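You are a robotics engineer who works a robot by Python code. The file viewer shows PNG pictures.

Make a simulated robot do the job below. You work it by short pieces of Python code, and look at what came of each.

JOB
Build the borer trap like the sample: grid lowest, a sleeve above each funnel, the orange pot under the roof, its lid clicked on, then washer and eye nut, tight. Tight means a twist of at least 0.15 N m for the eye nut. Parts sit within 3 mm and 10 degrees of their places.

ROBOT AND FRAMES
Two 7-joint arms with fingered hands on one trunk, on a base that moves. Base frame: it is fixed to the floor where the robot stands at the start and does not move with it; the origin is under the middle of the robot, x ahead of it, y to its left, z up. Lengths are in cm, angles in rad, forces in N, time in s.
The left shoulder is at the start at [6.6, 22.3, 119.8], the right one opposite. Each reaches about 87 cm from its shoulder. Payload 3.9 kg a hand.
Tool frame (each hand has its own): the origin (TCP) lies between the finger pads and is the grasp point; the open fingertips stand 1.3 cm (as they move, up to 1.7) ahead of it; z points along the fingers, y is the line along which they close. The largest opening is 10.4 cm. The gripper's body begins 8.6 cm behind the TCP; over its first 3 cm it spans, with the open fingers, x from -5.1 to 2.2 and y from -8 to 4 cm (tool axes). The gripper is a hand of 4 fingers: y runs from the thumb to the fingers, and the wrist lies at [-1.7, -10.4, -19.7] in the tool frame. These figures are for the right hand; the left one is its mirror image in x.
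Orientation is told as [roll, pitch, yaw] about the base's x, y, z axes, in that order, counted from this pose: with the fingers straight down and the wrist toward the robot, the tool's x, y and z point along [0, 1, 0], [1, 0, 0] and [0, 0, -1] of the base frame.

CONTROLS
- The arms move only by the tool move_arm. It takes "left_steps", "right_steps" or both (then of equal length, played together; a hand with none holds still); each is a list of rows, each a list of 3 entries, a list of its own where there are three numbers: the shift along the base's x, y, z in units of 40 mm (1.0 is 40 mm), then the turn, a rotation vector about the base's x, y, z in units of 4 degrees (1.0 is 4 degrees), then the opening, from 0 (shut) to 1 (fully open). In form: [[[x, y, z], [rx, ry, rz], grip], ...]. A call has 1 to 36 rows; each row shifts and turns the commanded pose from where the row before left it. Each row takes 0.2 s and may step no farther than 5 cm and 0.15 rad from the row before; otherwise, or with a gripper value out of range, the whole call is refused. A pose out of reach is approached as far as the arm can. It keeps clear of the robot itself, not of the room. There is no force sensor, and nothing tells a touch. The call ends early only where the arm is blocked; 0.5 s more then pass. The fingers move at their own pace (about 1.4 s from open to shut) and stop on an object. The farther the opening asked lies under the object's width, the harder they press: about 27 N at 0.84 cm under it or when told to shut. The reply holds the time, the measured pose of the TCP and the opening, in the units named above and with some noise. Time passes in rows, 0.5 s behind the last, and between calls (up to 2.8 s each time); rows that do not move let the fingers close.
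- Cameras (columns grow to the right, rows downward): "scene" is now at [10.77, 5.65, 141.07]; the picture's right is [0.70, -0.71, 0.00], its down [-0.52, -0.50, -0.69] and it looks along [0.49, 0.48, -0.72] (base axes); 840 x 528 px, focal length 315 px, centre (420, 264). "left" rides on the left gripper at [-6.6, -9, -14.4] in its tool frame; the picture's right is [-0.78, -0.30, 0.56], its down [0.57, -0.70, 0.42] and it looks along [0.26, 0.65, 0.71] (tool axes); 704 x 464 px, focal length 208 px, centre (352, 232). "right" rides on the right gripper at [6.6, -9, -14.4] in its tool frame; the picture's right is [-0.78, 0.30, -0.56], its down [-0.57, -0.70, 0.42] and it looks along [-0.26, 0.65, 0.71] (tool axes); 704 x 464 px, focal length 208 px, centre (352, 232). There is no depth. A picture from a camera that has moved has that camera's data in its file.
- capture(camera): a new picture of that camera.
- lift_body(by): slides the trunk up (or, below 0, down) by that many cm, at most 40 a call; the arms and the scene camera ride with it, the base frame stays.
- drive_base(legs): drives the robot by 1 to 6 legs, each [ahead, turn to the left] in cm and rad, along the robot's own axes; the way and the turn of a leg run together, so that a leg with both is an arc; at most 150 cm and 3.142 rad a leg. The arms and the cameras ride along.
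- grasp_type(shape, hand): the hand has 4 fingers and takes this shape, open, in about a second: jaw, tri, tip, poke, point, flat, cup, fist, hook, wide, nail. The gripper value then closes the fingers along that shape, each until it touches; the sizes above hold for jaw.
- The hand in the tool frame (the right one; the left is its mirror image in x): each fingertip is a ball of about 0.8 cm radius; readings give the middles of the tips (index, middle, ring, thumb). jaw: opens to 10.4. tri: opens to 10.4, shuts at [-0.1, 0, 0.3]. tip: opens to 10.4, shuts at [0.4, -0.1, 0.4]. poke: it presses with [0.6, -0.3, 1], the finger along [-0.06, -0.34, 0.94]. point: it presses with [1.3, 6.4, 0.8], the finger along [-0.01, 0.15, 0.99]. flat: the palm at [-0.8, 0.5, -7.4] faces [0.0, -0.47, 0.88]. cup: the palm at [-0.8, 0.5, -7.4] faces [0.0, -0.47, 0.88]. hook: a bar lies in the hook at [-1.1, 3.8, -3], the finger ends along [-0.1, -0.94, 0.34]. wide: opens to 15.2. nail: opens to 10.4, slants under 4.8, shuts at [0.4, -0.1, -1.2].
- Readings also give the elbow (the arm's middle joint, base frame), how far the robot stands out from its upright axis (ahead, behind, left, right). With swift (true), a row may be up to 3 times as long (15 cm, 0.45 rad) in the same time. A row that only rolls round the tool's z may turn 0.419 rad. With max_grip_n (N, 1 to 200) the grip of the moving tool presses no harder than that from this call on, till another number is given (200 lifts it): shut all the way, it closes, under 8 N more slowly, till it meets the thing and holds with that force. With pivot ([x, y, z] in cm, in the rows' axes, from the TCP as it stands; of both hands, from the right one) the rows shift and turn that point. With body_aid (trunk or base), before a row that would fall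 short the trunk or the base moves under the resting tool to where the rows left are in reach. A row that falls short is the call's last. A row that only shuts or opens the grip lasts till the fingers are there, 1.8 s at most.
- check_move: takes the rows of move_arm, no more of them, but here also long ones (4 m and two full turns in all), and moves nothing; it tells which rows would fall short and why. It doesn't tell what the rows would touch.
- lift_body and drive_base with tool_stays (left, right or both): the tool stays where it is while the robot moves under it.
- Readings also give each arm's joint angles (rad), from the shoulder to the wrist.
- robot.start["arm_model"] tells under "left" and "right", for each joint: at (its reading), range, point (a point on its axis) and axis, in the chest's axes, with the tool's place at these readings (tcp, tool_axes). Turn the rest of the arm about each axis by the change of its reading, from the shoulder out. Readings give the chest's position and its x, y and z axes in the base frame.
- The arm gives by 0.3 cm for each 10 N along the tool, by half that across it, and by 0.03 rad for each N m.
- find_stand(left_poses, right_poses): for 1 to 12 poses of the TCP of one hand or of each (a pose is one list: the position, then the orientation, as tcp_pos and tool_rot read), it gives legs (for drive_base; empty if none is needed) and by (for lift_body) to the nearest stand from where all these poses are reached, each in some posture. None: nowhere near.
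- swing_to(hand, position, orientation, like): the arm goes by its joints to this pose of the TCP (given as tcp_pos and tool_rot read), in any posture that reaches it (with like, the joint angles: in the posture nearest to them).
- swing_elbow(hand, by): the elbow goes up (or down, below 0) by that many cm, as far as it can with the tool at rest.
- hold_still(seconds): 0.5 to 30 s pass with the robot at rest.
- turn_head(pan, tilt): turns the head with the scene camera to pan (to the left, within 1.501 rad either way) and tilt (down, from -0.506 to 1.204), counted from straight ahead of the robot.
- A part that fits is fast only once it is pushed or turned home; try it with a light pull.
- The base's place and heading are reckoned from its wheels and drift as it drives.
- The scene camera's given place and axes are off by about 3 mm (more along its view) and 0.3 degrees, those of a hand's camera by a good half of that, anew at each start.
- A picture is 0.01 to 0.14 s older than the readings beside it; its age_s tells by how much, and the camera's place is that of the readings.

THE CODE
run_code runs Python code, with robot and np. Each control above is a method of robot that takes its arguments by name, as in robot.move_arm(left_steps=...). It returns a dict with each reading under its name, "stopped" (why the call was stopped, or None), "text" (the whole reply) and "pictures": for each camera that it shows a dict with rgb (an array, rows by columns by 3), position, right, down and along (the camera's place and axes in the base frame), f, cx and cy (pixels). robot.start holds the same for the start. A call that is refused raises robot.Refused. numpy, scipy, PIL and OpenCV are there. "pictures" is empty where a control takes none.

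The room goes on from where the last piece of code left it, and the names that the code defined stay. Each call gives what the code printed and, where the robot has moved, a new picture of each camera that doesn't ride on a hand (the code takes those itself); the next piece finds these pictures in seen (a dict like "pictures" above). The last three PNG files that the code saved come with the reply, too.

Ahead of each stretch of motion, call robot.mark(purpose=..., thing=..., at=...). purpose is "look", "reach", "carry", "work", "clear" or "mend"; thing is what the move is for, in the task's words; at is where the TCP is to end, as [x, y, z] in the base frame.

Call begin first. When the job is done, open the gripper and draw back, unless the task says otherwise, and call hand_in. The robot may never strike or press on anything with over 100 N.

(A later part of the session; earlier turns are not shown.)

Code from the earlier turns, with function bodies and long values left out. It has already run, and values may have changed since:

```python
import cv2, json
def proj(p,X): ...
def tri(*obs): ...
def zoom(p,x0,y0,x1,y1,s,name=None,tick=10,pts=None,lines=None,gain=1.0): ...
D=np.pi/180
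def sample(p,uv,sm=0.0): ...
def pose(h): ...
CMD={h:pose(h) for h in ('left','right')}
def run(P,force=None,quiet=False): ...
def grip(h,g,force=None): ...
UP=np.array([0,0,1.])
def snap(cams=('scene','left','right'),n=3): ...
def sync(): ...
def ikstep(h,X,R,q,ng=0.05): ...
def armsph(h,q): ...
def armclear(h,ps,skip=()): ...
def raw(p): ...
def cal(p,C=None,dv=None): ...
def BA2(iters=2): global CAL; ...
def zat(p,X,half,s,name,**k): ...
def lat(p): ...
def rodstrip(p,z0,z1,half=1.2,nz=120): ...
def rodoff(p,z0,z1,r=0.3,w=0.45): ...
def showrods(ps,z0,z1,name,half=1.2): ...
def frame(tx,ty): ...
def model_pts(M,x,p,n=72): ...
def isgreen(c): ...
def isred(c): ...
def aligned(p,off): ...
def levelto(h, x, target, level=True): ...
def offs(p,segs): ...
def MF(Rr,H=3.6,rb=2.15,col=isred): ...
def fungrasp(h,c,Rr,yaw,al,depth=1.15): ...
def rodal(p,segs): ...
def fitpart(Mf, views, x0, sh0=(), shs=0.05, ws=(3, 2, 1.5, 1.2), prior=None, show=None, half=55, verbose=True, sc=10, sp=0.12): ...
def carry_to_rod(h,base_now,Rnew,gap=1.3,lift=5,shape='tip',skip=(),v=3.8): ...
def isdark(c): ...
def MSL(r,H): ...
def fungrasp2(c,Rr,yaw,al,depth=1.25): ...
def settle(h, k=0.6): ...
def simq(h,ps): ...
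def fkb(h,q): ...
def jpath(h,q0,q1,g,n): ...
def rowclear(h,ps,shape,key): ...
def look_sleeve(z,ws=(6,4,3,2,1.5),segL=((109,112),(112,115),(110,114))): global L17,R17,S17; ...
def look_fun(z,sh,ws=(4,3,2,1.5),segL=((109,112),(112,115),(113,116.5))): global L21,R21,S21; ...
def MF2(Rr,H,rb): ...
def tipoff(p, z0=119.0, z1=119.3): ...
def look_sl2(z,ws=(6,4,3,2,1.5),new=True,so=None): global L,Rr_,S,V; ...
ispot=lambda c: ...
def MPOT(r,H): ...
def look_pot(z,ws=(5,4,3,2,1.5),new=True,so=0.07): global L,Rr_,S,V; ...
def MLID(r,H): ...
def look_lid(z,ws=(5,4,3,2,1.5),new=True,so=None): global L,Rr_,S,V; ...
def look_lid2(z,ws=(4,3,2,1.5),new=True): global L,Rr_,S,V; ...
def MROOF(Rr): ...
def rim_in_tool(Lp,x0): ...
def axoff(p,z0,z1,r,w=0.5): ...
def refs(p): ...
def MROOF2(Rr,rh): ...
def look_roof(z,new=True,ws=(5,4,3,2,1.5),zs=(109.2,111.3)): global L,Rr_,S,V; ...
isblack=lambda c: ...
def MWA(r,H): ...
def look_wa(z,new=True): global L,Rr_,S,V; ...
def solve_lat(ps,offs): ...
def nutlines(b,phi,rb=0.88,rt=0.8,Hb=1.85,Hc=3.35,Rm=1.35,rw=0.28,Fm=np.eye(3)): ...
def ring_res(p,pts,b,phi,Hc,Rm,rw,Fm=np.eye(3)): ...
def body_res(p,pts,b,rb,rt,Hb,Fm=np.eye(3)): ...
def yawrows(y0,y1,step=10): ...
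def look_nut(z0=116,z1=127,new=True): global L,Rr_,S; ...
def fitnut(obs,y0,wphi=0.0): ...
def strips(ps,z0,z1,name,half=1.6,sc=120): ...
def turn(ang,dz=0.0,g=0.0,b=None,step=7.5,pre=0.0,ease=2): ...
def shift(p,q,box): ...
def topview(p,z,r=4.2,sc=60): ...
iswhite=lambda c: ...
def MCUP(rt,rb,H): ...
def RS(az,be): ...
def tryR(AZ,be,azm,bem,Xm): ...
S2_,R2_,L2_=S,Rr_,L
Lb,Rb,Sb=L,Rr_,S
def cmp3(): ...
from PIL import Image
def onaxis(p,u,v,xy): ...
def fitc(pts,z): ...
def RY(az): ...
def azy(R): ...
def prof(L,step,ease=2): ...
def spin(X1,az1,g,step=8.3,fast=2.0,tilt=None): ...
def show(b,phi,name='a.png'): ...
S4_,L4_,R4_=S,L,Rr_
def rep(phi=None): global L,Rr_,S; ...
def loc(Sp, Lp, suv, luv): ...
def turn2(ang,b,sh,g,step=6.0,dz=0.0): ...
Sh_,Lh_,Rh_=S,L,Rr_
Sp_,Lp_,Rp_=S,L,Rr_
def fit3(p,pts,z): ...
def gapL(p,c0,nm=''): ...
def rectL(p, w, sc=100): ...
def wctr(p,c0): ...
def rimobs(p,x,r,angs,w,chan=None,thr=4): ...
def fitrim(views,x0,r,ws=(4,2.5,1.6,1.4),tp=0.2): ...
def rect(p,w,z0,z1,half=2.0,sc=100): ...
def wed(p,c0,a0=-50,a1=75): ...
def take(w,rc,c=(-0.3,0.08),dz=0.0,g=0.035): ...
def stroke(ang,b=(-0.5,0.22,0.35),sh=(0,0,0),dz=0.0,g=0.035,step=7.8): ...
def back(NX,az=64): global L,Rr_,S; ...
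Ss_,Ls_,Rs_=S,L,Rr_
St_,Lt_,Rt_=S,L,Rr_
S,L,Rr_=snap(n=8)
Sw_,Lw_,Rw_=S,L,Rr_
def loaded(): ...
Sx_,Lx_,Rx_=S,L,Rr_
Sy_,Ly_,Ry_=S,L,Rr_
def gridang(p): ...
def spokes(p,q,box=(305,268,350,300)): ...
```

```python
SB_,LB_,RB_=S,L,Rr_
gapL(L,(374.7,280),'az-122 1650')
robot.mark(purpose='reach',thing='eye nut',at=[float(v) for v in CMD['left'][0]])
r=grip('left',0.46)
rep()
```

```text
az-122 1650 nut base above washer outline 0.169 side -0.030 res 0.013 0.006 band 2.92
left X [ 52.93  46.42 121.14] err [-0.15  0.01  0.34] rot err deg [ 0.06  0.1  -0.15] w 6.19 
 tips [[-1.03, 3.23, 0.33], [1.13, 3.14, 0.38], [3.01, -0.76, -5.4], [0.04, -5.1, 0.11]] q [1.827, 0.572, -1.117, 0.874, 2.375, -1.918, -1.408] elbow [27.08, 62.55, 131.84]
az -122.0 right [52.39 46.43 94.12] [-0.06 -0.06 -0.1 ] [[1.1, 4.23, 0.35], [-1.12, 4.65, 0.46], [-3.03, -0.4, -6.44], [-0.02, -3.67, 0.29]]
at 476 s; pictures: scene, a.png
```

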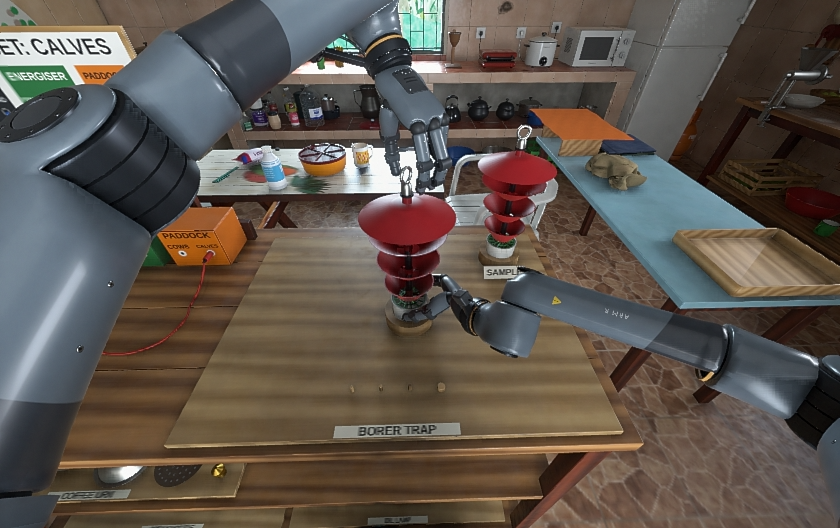

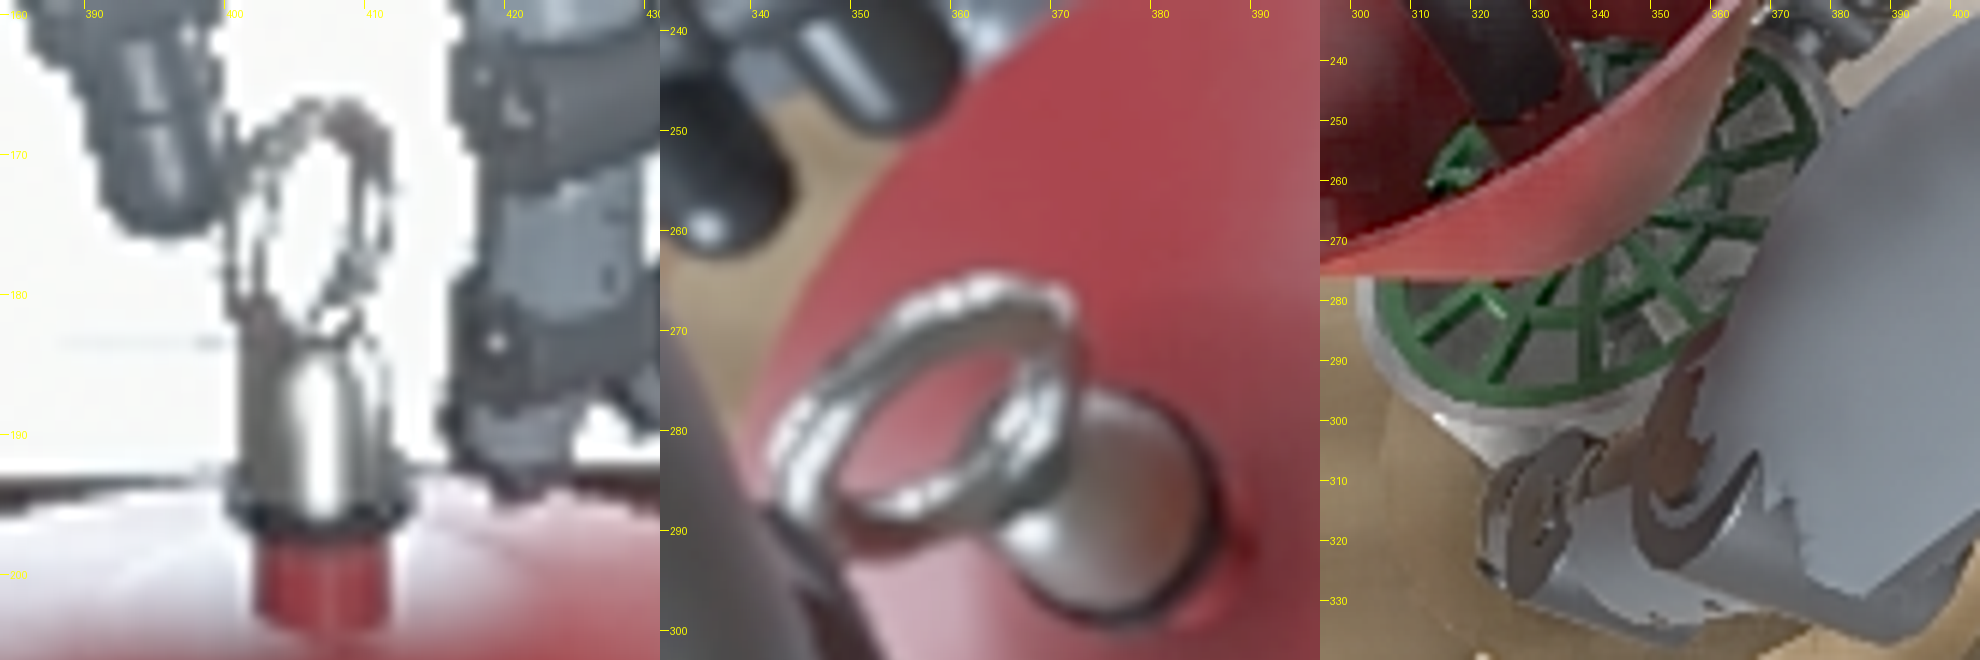

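```python
SC_,LC_,RC_=S,L,Rr_
w=loc(S,L,(406.8,197.9),(385.6,293.3))
rc=tri((S,406.0,175.0),(L,357.3,278.5));print(rc)
ax=RY(70)[:,0]
NX=np.array([(w[0]+rc[0][0])/2+0.2,(w[1]+rc[0][1])/2,120.65])-0.2*ax
robot.mark(purpose='reach',thing='eye nut',at=[float(v) for v in NX])
run({'left':spin(NX,70,0.46)})
S,L,Rr_=snap(n=8)
show([w[0]+0.2,w[1],118.3],-15)
```

```text
washer [ 53.08  46.99 118.12] res [ 0.8 -0.5  0.5 -0. ] in tool [-0.17 -0.57  3.02]
(array([ 52.99,  47.05, 121.35]), [array([ 0.4, -0.3]), array([1., 0.])])
left X [ 53.33  46.97 120.88] err [-0.09  0.02  0.23] rot err deg [ 0.3  -0.17 -0.27] w 4.94 
 tips [[-1.03, 3.23, 0.33], [1.13, 3.14, 0.38], [3.01, -0.76, -5.4], [-0.01, -3.35, 0.36]] q [2.368, 0.651, -1.868, 1.599, 1.876, -1.646, 2.126] elbow [19.88, 58.97, 143.79]
at 482 s; pictures: scene, a.png
```

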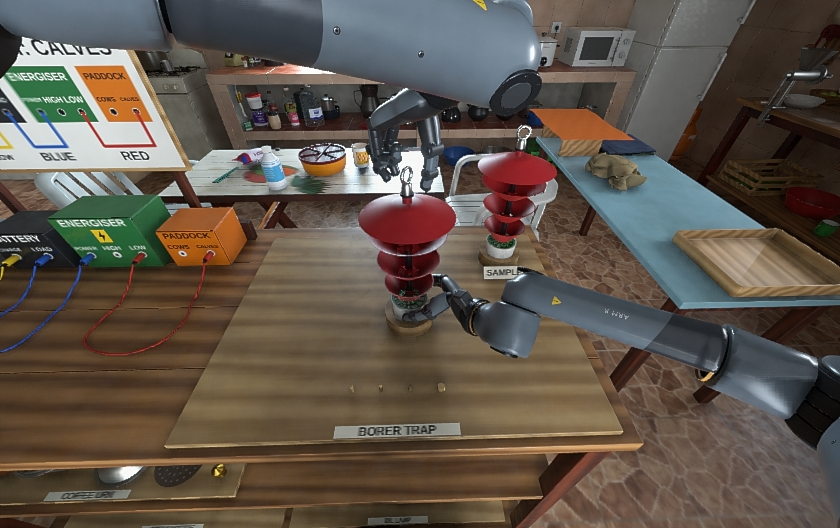

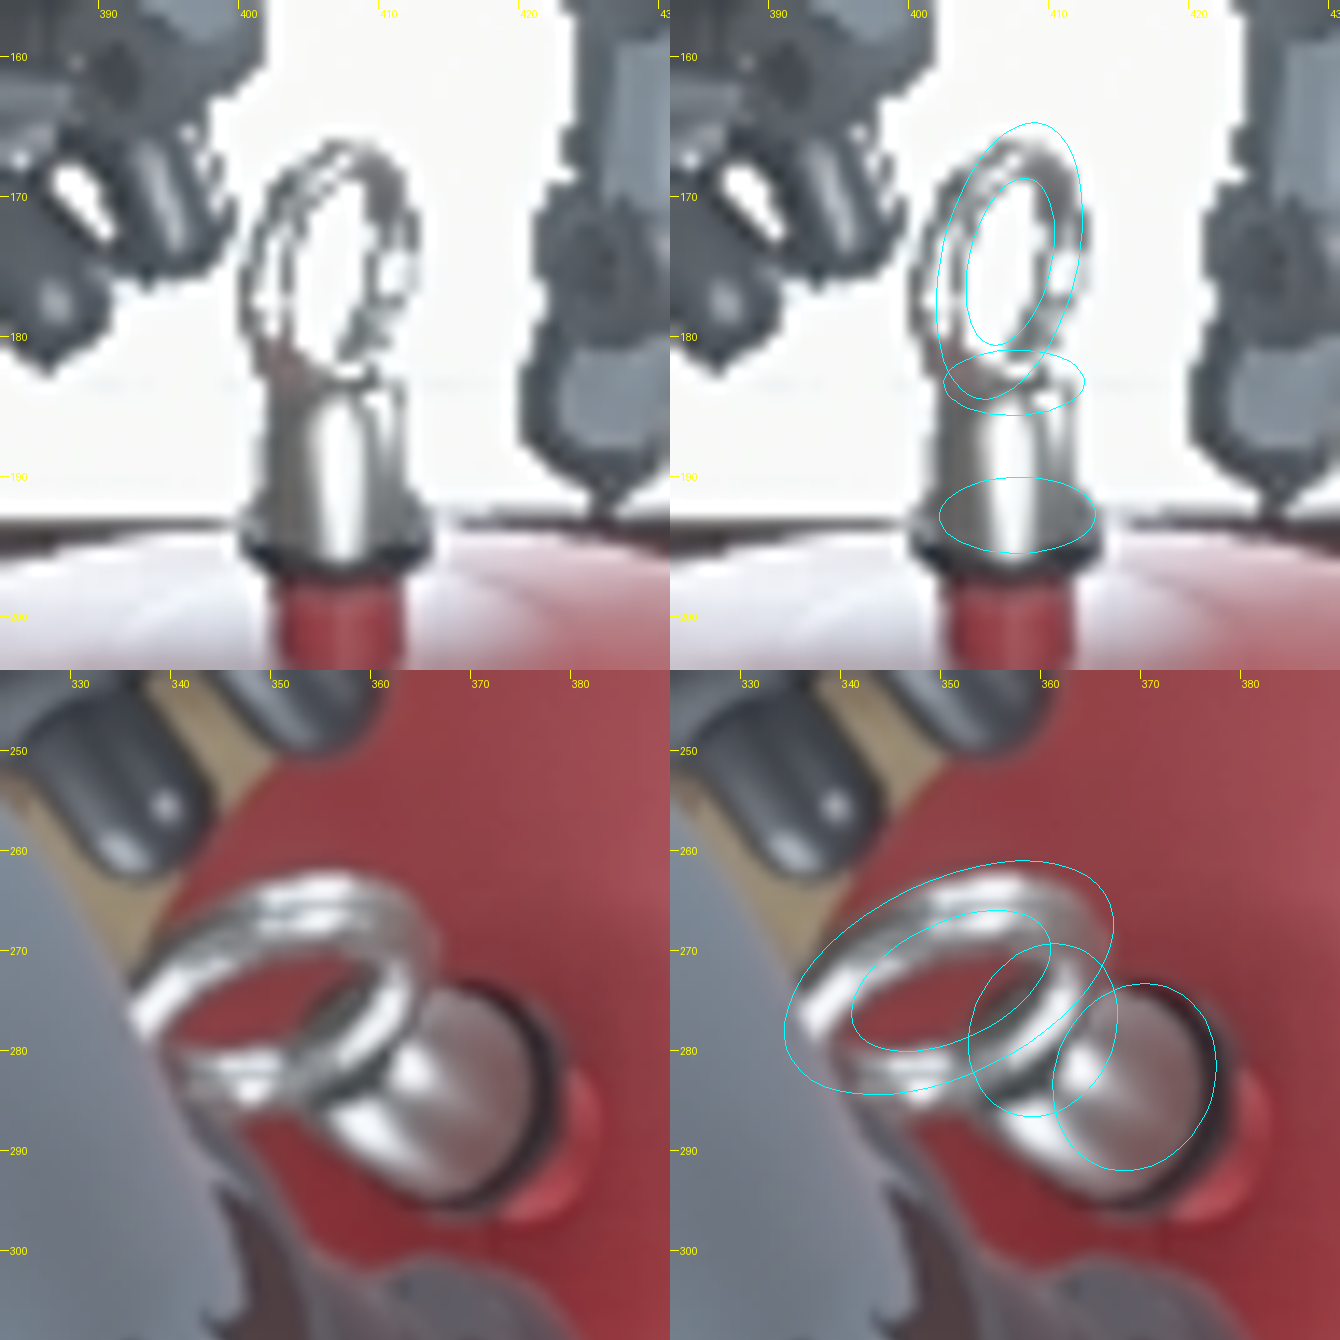

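```python
SD_,LD_,RD_=S,L,Rr_
gapL(L,(367.5,284),'az70 1645')
robot.mark(purpose='work',thing='eye nut',at=[float(v) for v in CMD['left'][0]])
r=grip('left',0.0,200)
stroke(-48,b=(0.15,-0.2,0.35),sh=(-0.5,-0.1,0),g=0.0,step=6.5)
rep()
print(spokes(Rx_,Rr_,(312,280,348,298)),spokes(Rx_,Rr_,(352,250,374,275)))
```

```text
az70 1645 nut base above washer outline 0.261 side -0.014 res 0.030 0.004 band 3.59
left X [ 53.3   46.84 121.11] err [-0.12 -0.11  0.46] rot err deg [-0.29 -0.14 -0.5 ] w 0.02 
 tips [[-0.72, 0.81, 0.45], [1.18, 0.75, 0.51], [2.99, -0.66, -5.99], [0.11, -1.01, 0.33]] q [2.367, 0.653, -1.864, 1.595, 1.88, -1.646, 2.121] elbow [19.88, 58.97, 143.79]
left X [ 52.97  46.51 121.11] err [ 0.01 -0.14  0.46] rot err deg [ 0.2  -0.35 -0.4 ] w 0.02 
 tips [[-0.76, 1.37, 0.64], [1.1, -1.36, -0.53], [3.05, -0.59, -6.36], [-0.4, 1.0, -0.41]] q [2.316, 0.977, -1.806, 1.929, 1.628, -1.218, 1.499] elbow [15.91, 67.17, 142.88]
az 21.999999999999993 right [52.43 46.41 94.12] [-0.13  0.04 -0.1 ] [[1.1, 4.23, 0.35], [-1.12, 4.65, 0.46], [-3.03, -0.4, -6.44], [0.08, -3.69, 0.33]]
[-0.23 -2.72] [-0.57 -0.76]
at 487 s; pictures: scene, a.png
```

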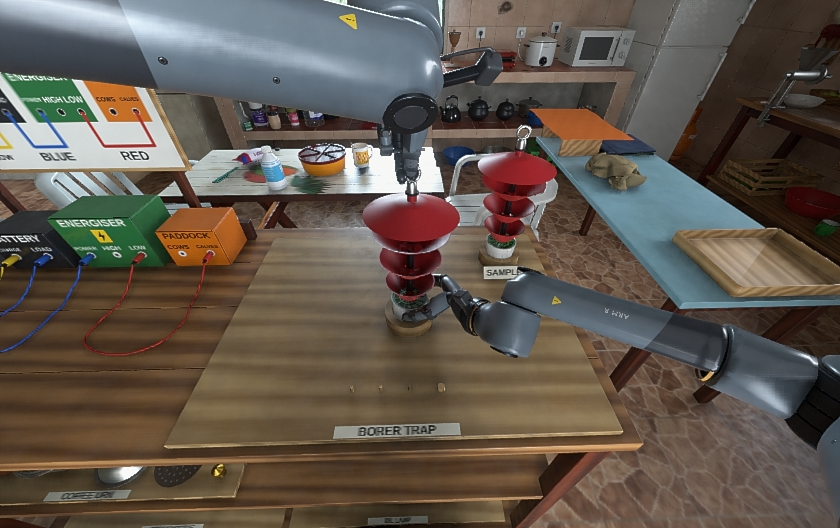

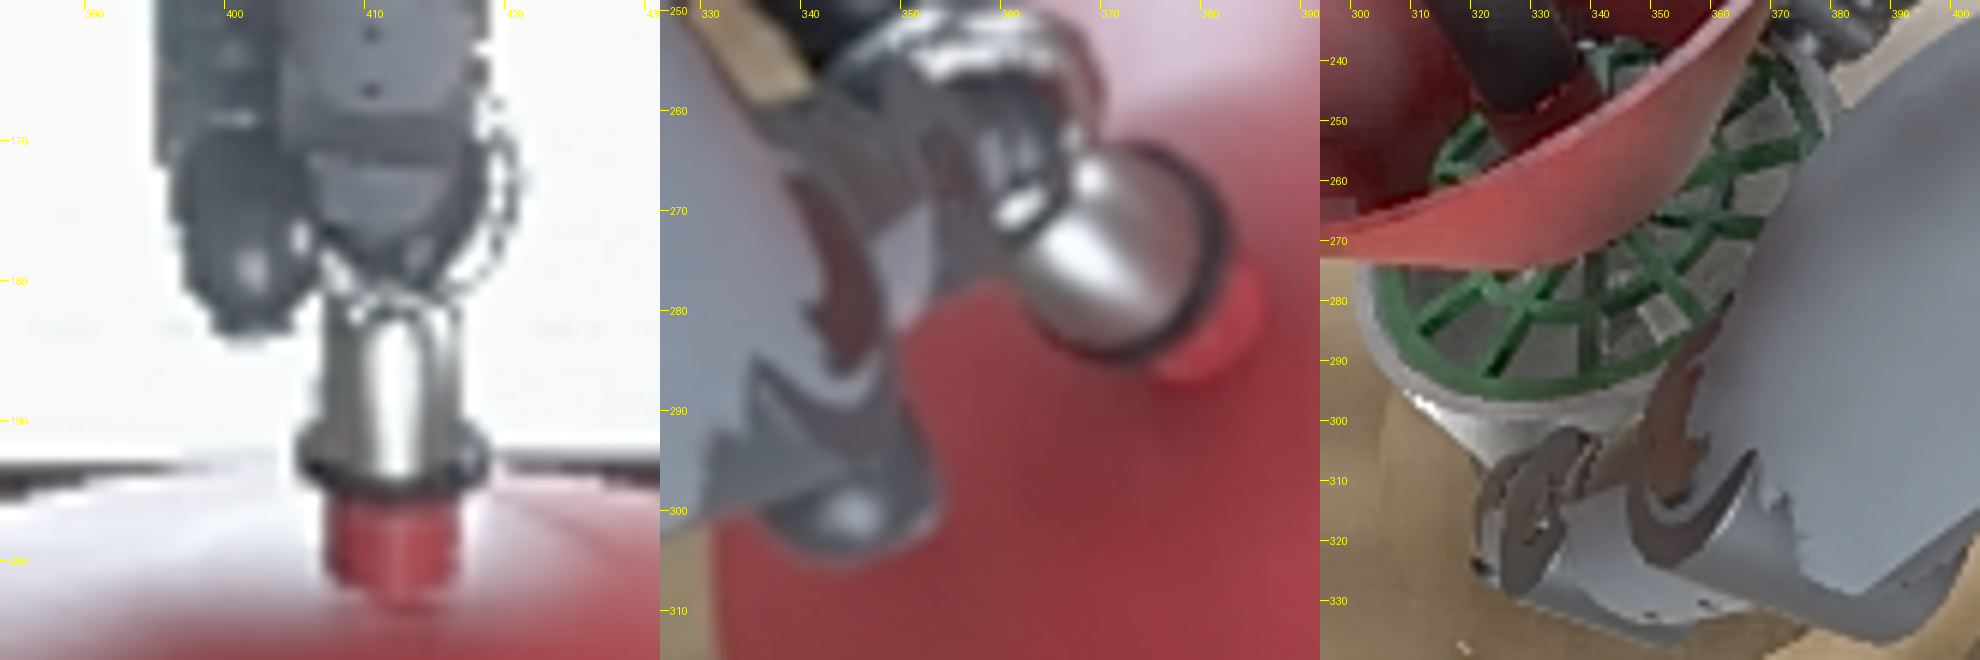

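```python
SE_,LE_,RE_=S,L,Rr_
robot.mark(purpose='work',thing='eye nut',at=[float(v) for v in CMD['left'][0]])
r=grip('left',0.04)
rep()
print(spokes(Rx_,Rr_,(312,280,348,298)),spokes(Rx_,Rr_,(352,250,374,275)))
```

```text
left X [ 52.88  46.49 121.02] err [-0.08 -0.16  0.37] rot err deg [ 0.    0.   -0.23] w 0.43 
 tips [[-0.79, 1.8, 0.55], [1.06, -0.55, -0.55], [3.05, -0.59, -6.36], [-0.3, 0.24, -0.19]] q [2.314, 0.977, -1.805, 1.925, 1.637, -1.22, 1.496] elbow [15.88, 67.55, 142.89]
az 21.999999999999993 right [52.41 46.41 94.14] [-0.02  0.11 -0.16] [[1.06, 4.33, 0.45], [-1.12, 4.65, 0.46], [-3.03, -0.4, -6.44], [0.08, -3.69, 0.33]]
Traceback (most recent call last):
  File "code228", line 6, in <module>
    print(spokes(Rx_,Rr_,(312,280,348,298)),spokes(Rx_,Rr_,(352,250,374,275)))
          ~~~~~~^^^^^^^^^^^^^^^^^^^^^^^^^^^
  File "code222", line 18, in spokes
    W=np.eye(2,3,dtype=np.float32);cc,W=cv2.findTransformECC(a,b,W,cv2.MOTION_TRANSLATION,(3,100,1e-5),None,3);return W[:,2].round(2)
                                        ~~~~~~~~~~~~~~~~~~~~^^^^^^^^^^^^^^^^^^^^^^^^^^^^^^^^^^^^^^^^^^^^^^^^^^
cv2.error: OpenCV(4.12.0) /io/opencv/modules/video/src/ecc.cpp:589: error: (-7:Iterations do not converge) The algorithm stopped before its convergence. The correlation is going to be minimized. Images may be uncorrelated or non-overlapped in function 'findTransformECC'
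at 488 s; pictures: scene, a.png
```

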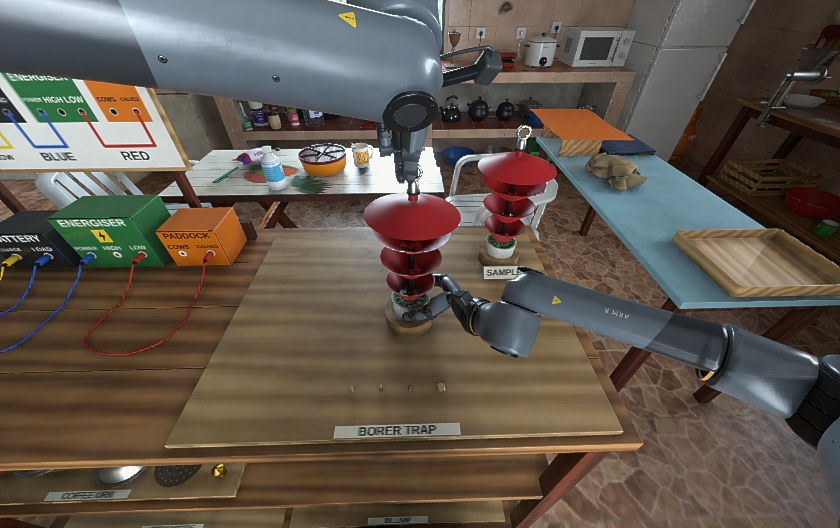

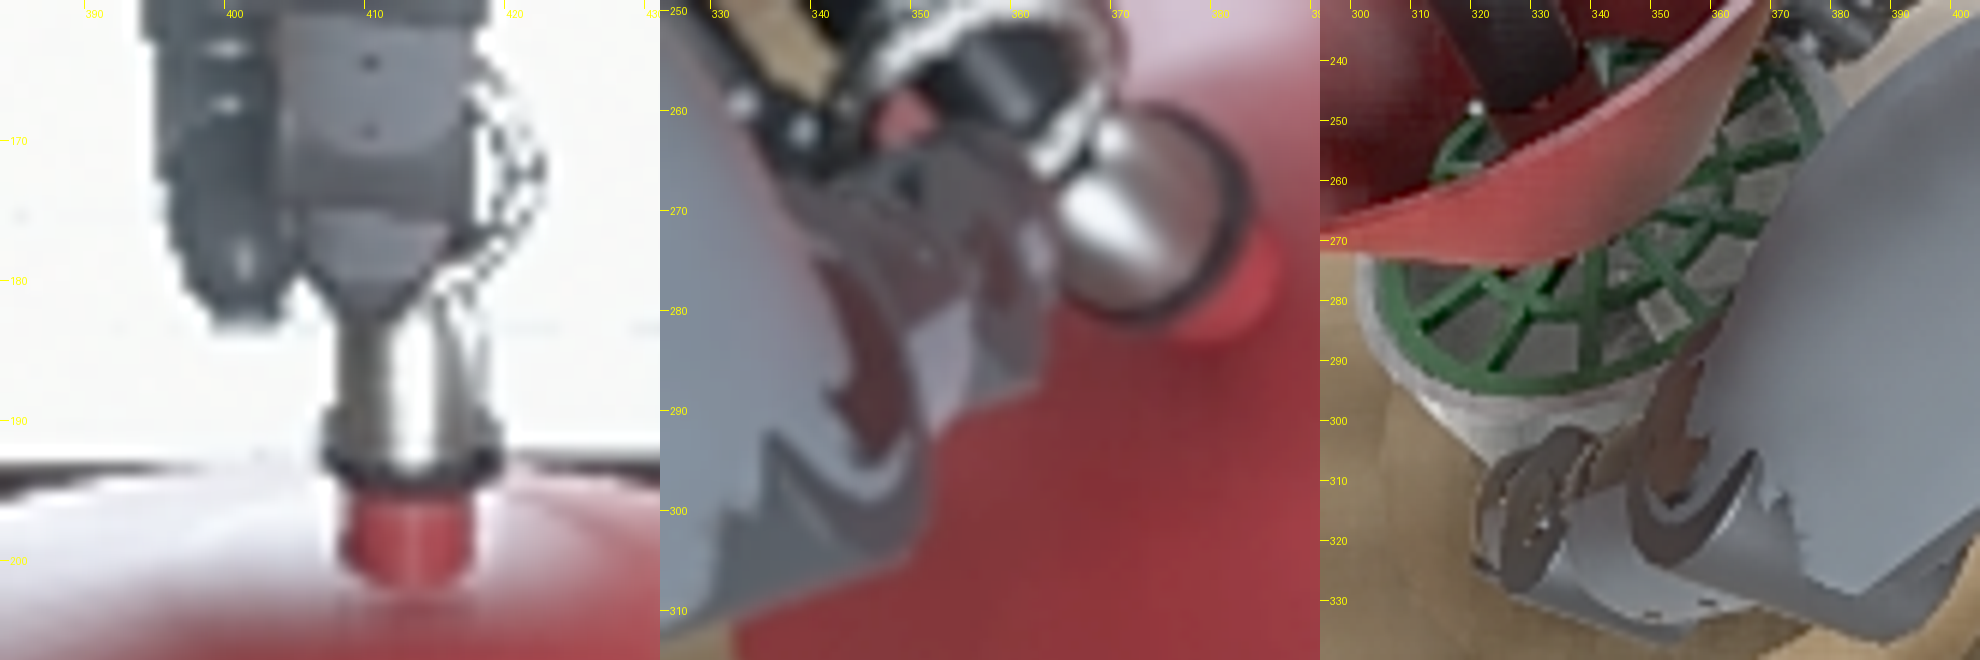

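```python
SF_,LF_,RF_=S,L,Rr_
w=loc(S,L,(413.5,195.0),(382.6,274.6))
a0=azy(pose('left')[1])-150
x,e,ob=fitrim([(S,np.arange(88,308,2.)),(L,np.arange(a0-60,a0+150,2.))],[w[0]-0.2,w[1],114.7,0.05,0],7.93,ws=(7,5,3,2,1.5));print('roof',x[:3],x[3:]/D,e)
Image.fromarray(np.hstack([np.array(zoom(p,355,155,470,345,5,None,gain=1.3)) for p in (S2_,SD_,S)])).save('a.png')
Image.fromarray(np.hstack([np.array(zoom(p,280,200,430,370,4,None,gain=1.4)) for p in (Rb,RD_,Rr_)])).save('b.png')
zoom(L,310,225,410,320,8,'c.png',gain=1.6)
```

```text
washer [ 54.1   46.25 118.14] res [ 0.5  0.2 -0.3  0. ] in tool [-0.68  1.04  2.88]
roof [ 53.68  46.36 114.38] [ 3.41 -1.68] 0.1808411507119344
at 488 s; pictures: a.png, b.png, c.png
```

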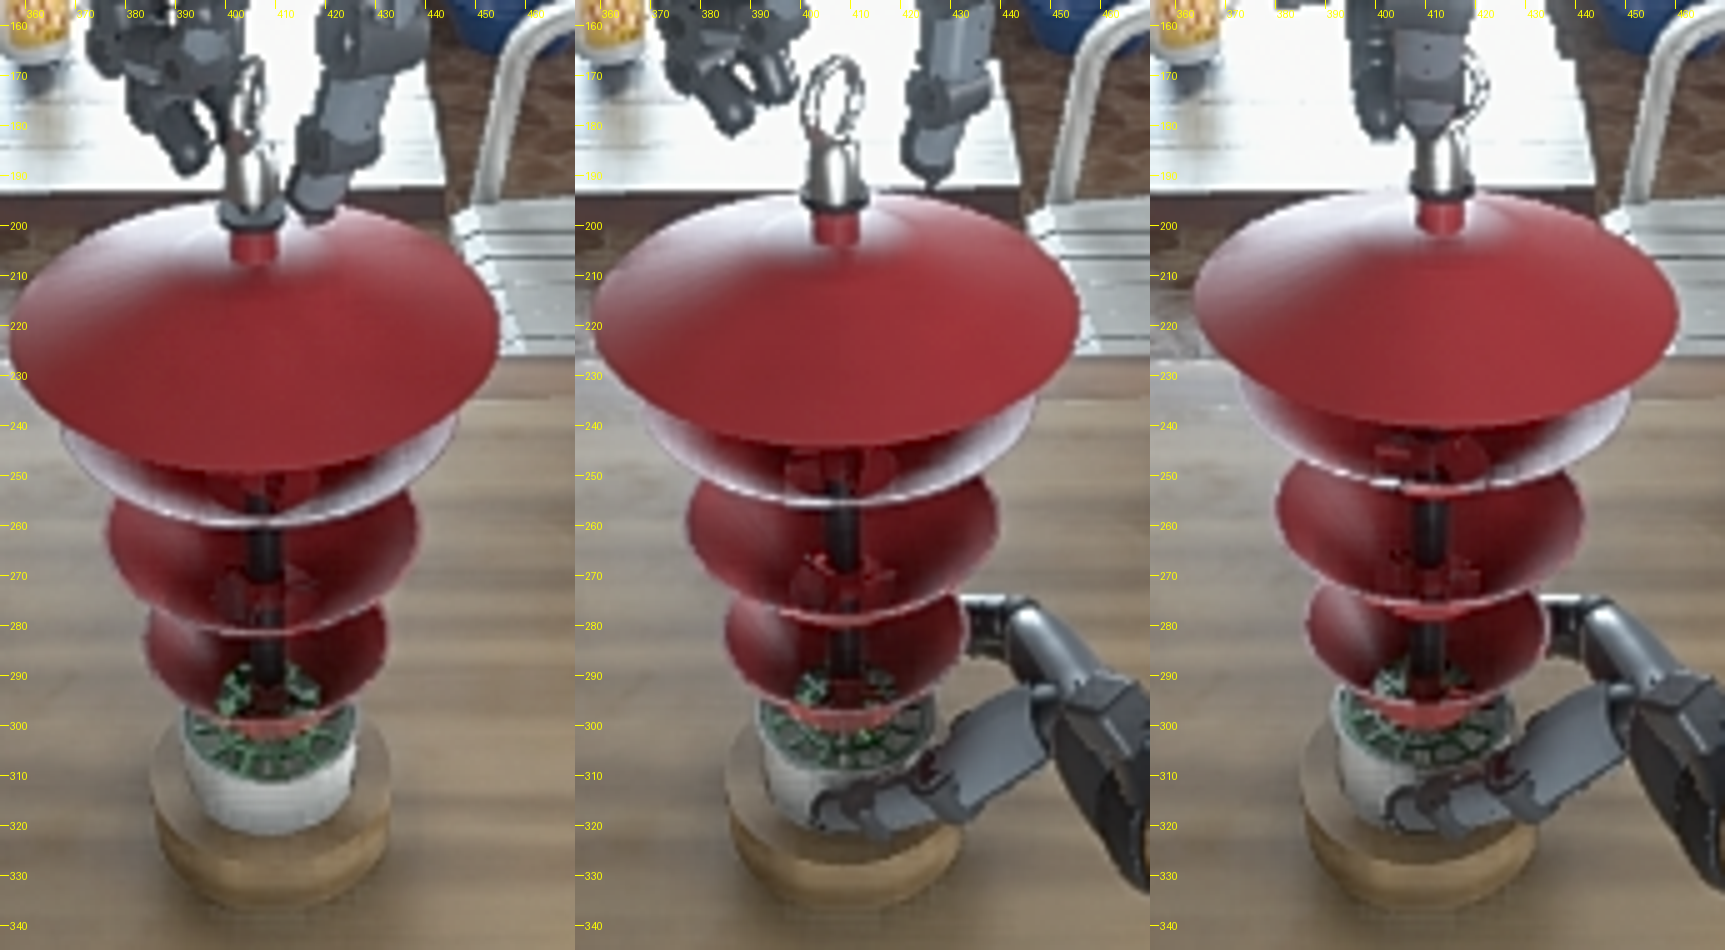

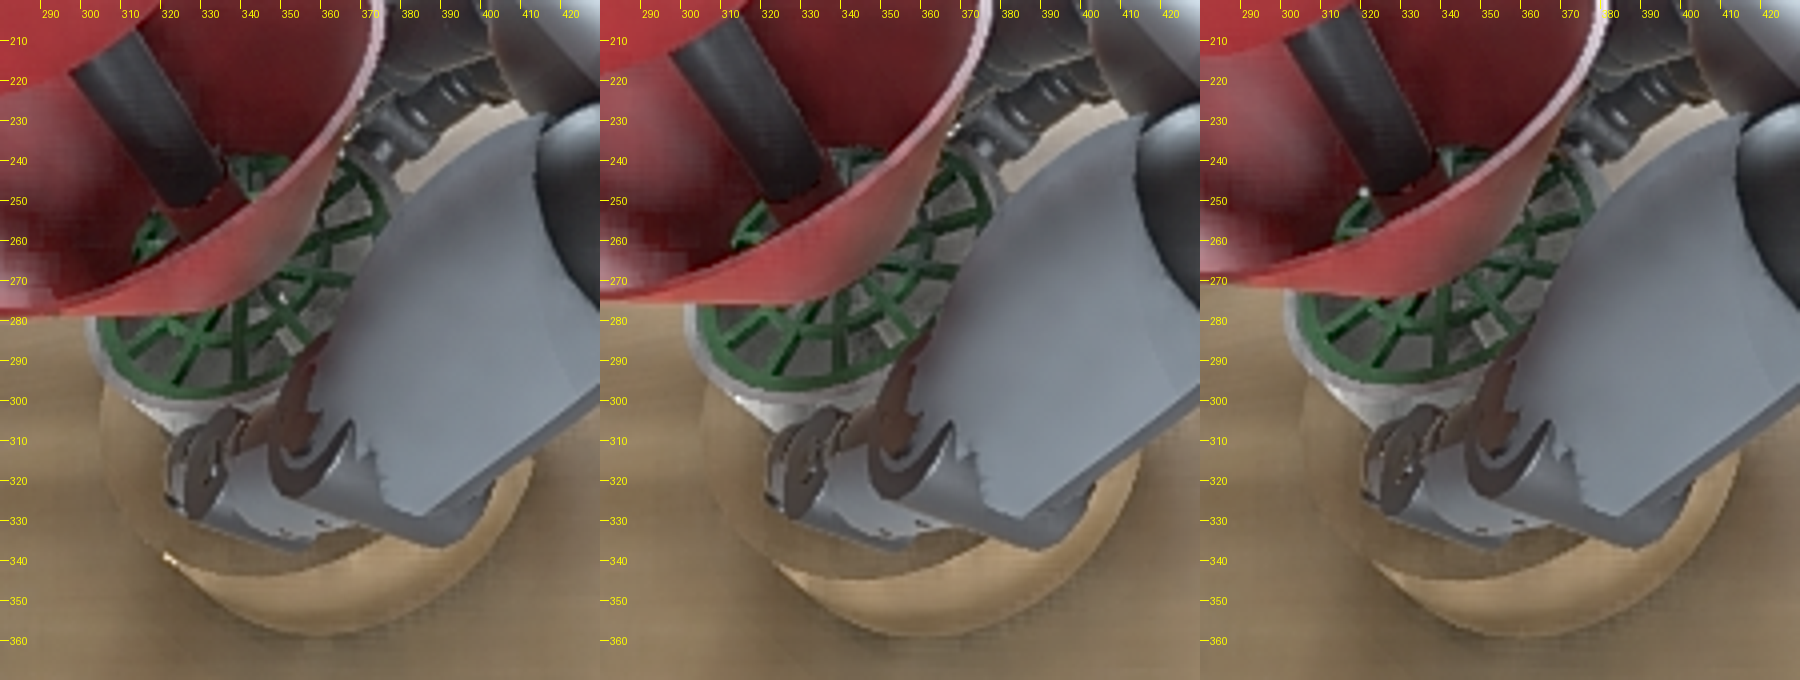

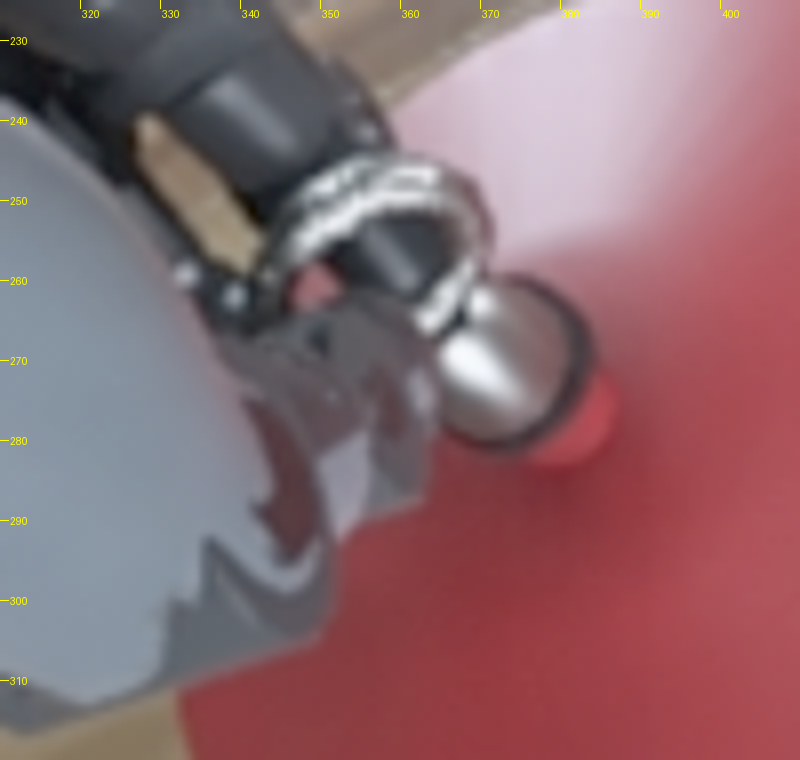

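```python
X,R=CMD['left'];d=np.array([-1.6,0.55,0.3])
ps=[(X+d*t,R,0.04) for t in prof(5,1.2)]
robot.mark(purpose='mend',thing='eye nut',at=[float(v) for v in X+d])
r=run({'left':ps+[(X+d,R,0.0)]},18)
rep()
```

```text
left X [ 51.51  47.1  121.27] err [ 0.15 -0.1   0.32] rot err deg [ 0.    0.   -0.23] w 0.12 
 tips [[-0.81, 1.1, 0.54], [1.06, 0.21, 0.2], [2.99, -0.67, -5.92], [-0.08, -0.51, 0.09]] q [2.328, 1.026, -1.799, 1.986, 1.635, -1.232, 1.508] elbow [14.78, 68.26, 143.04]
az 21.999999999999993 right [52.38 46.44 94.09] [ 0.03 -0.4  -0.44] [[1.14, 4.21, 0.45], [-1.12, 4.65, 0.46], [-3.03, -0.4, -6.44], [-0.03, -3.77, 0.29]]
at 491 s; pictures: scene, a.png
```

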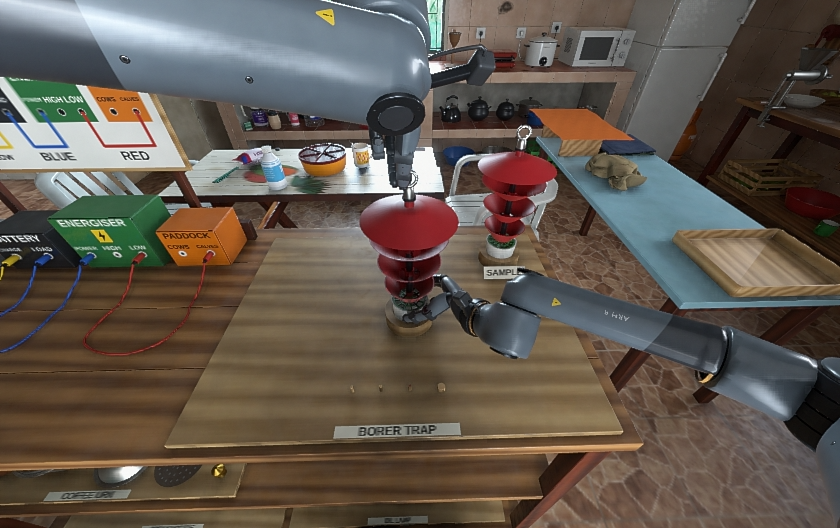

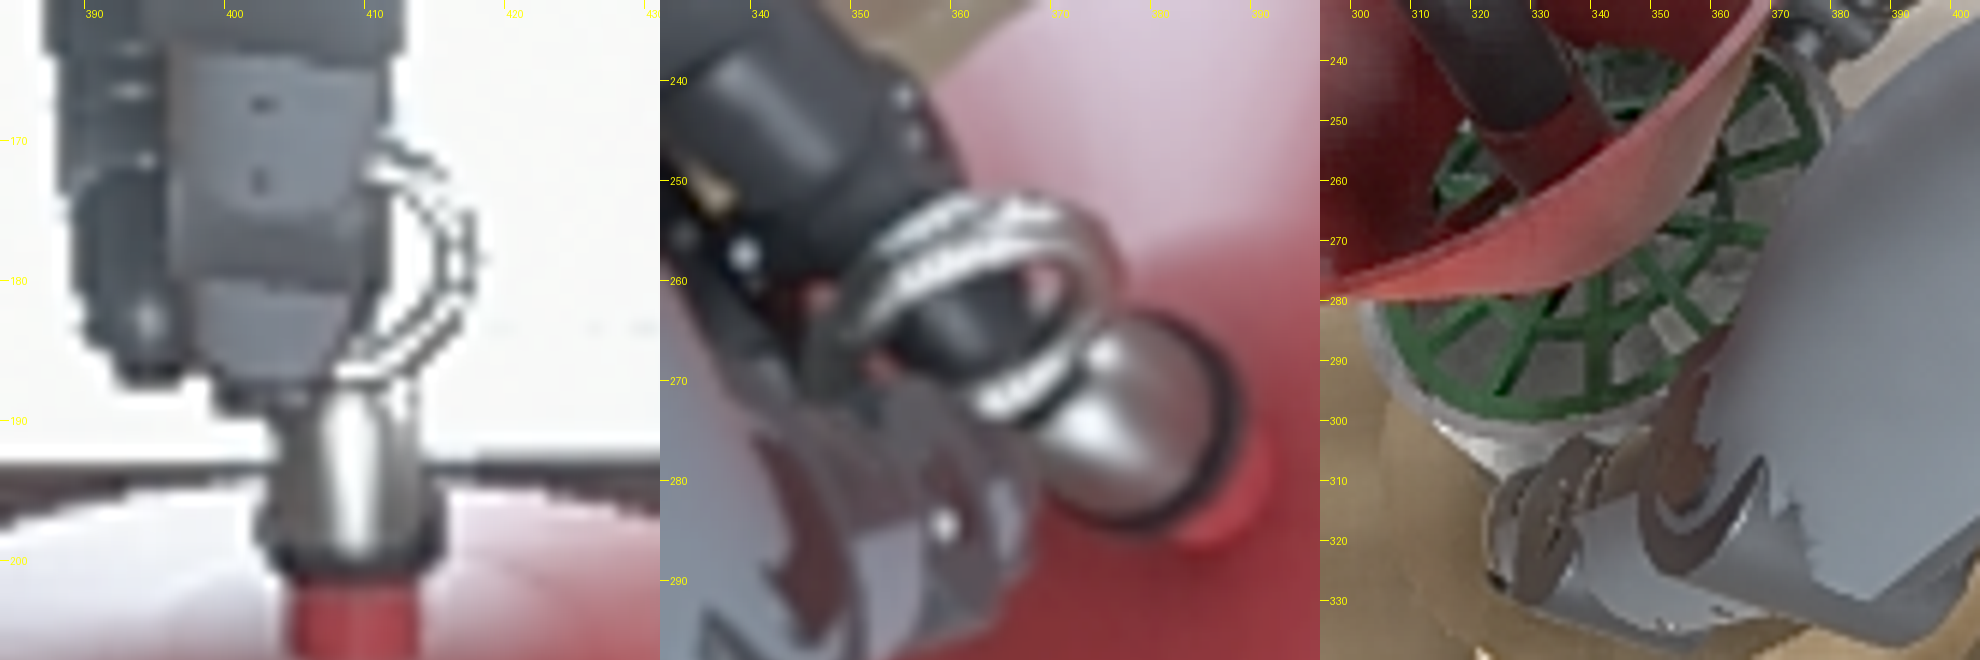

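```python
SG_,LG_,RG_=S,L,Rr_
wG=loc(S,L,(409.0,201.7),(388.0,278.5))
def ov(p,w,phis,box,tilt=(0,0)):
    out=[]
    for phi in phis:
        Ls=nutlines(w+UP*0.2,phi*D,rb=0.87,rt=0.765,Hb=1.6,Hc=2.99,Rm=1.168,rw=0.288,Fm=frame(tilt[0]*D,tilt[1]*D))
        out.append(np.array(zoom(p,*box,9,None,gain=1.6,lines=Ls)))
    return np.hstack(out)
wF=np.array([54.1,46.25,118.14])
Image.fromarray(np.vstack([ov(LF_,wF,(112,122,132),(335,238,395,290),(3.4,-1.7)),ov(L,wG,(112,122,132),(338,240,398,292),(0,-1))])).save('b.png')
```

```text
washer [ 52.38  46.48 117.89] res [ 0.5  0.2 -0.3  0.1] in tool [-0.9   0.58  3.38]
at 491 s; pictures: b.png
```

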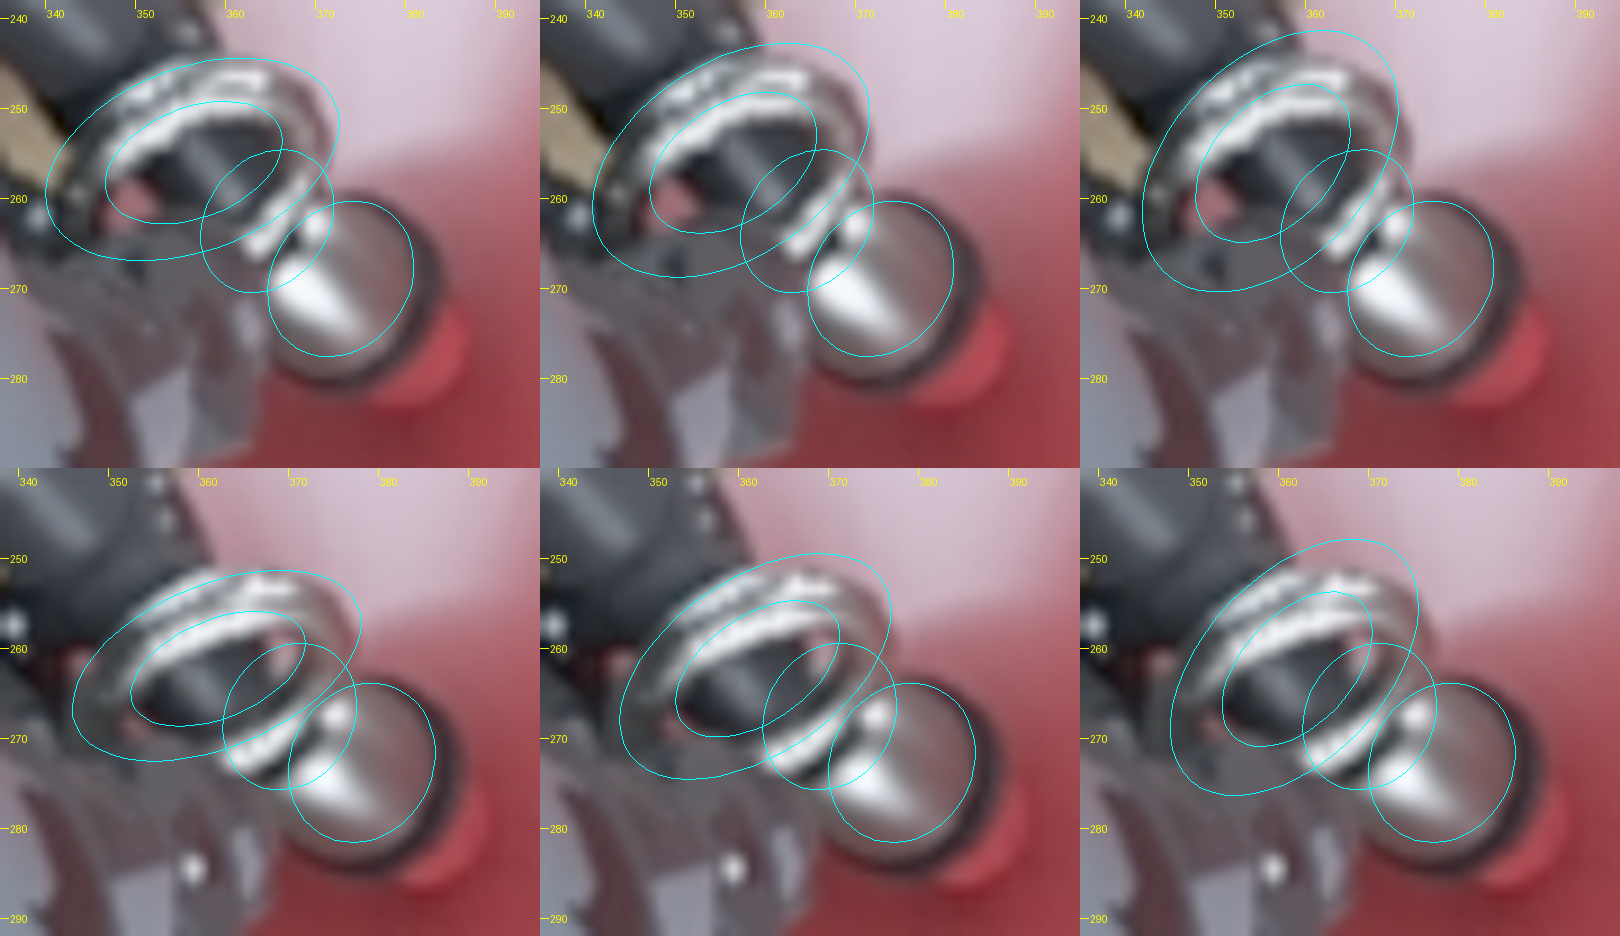

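```python
stroke(-45,b=(-0.88,0.55,0.35),sh=(0,0.15,0),g=0.0,step=6.0)
rep()
```

```text
left X [ 51.97  47.68 121.27] err [-0.06 -0.09  0.32] rot err deg [-0.14 -0.19 -0.15] w 0.01 
 tips [[-0.64, 0.74, 0.43], [1.1, -0.29, 0.08], [3.09, -0.51, -6.35], [-0.13, -0.03, 0.05]] q [2.131, 1.185, -1.637, 1.93, 1.864, -0.939, 0.536] elbow [13.83, 73.08, 139.15]
az -23.000000000000004 right [52.42 46.43 94.07] [-0.06 -0.7  -0.33] [[1.12, 4.12, 0.35], [-1.12, 4.65, 0.46], [-3.03, -0.4, -6.44], [-0.02, -3.75, 0.26]]
at 493 s; pictures: scene, a.png
```

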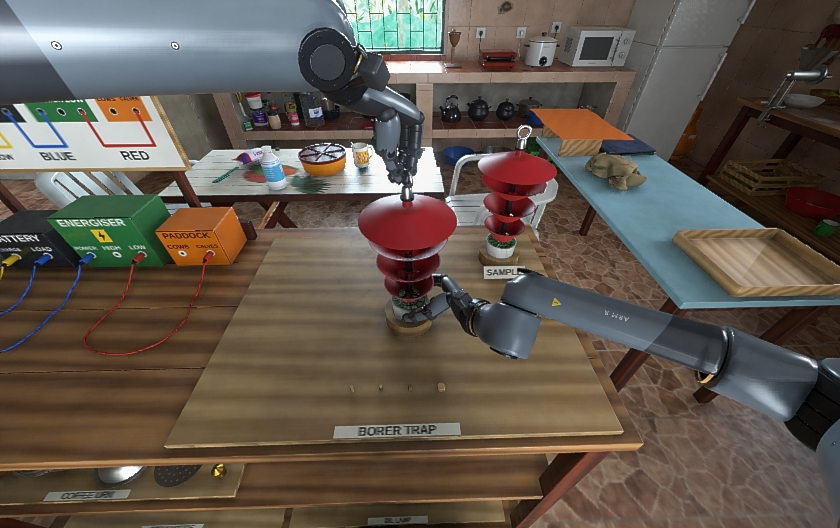

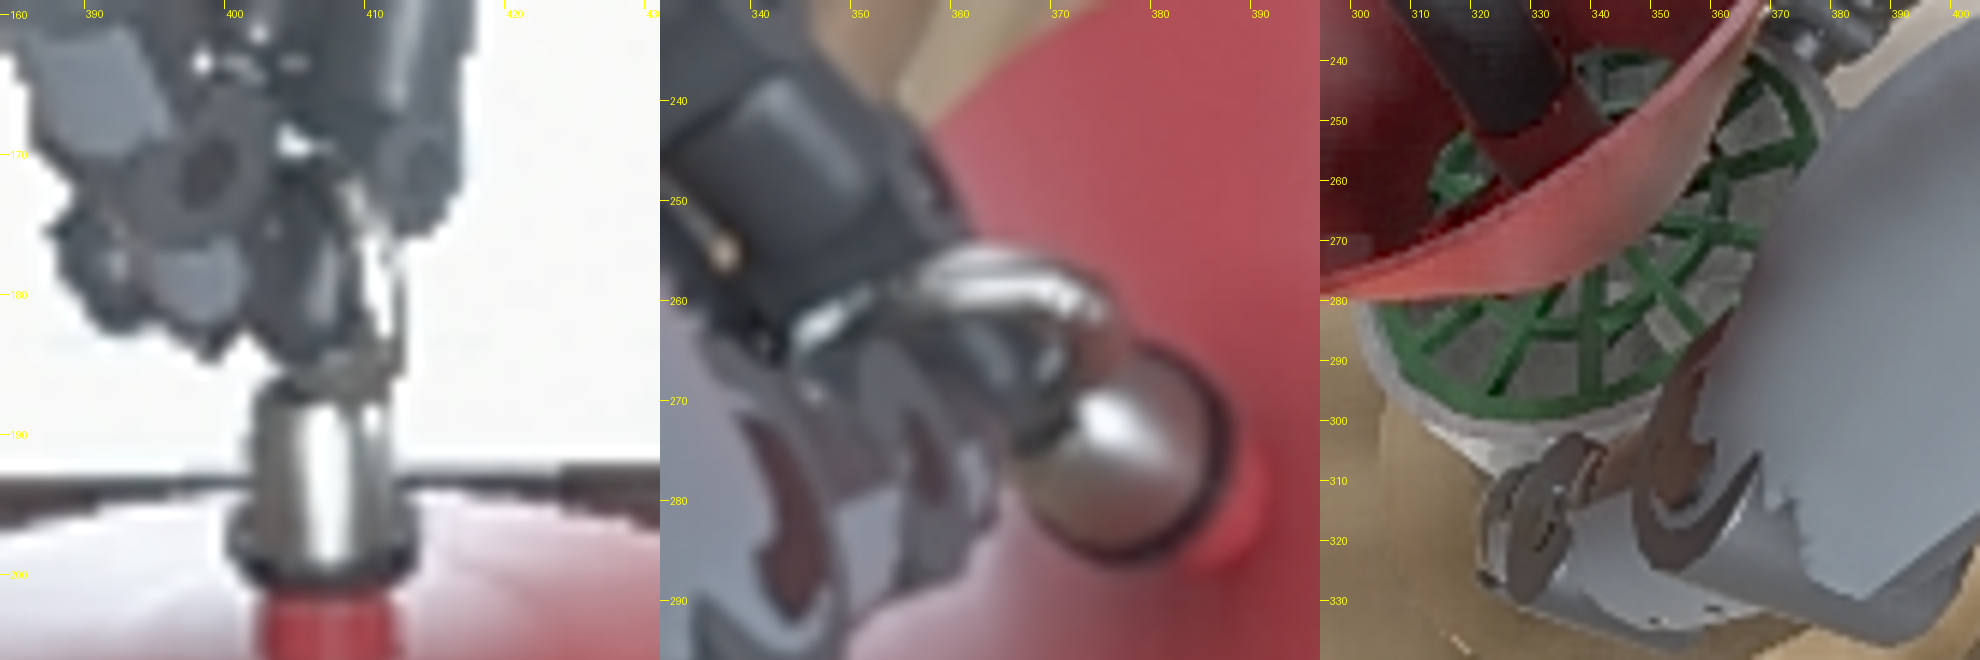

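```python
SH_,LH_,RH_=S,L,Rr_
gapL(L,(377.5,275),'az-23 1760')
stroke(-50,b=(-0.85,0.55,0.35),sh=(0.05,0,0),g=0.0,step=6.5)
rep()
```

```text
az-23 1760 nut base above washer outline 0.203 side -0.002 res 0.016 0.008 band 3.14
left X [ 52.81  47.32 121.25] err [-0.1  -0.22  0.3 ] rot err deg [ 0.03 -0.11 -0.17] w 0.01 
 tips [[-0.64, 0.74, 0.43], [1.1, -0.29, 0.08], [3.09, -0.51, -6.35], [-0.13, -0.03, 0.05]] q [1.864, 0.997, -1.309, 1.477, 2.346, -1.267, -0.632] elbow [19.59, 71.71, 134.6]
az -73.0 right [52.42 46.42 94.08] [-0.06 -0.7  -0.33] [[1.12, 4.12, 0.35], [-1.12, 4.65, 0.46], [-3.03, -0.4, -6.44], [-0.02, -3.75, 0.26]]
at 496 s; pictures: scene, a.png
```

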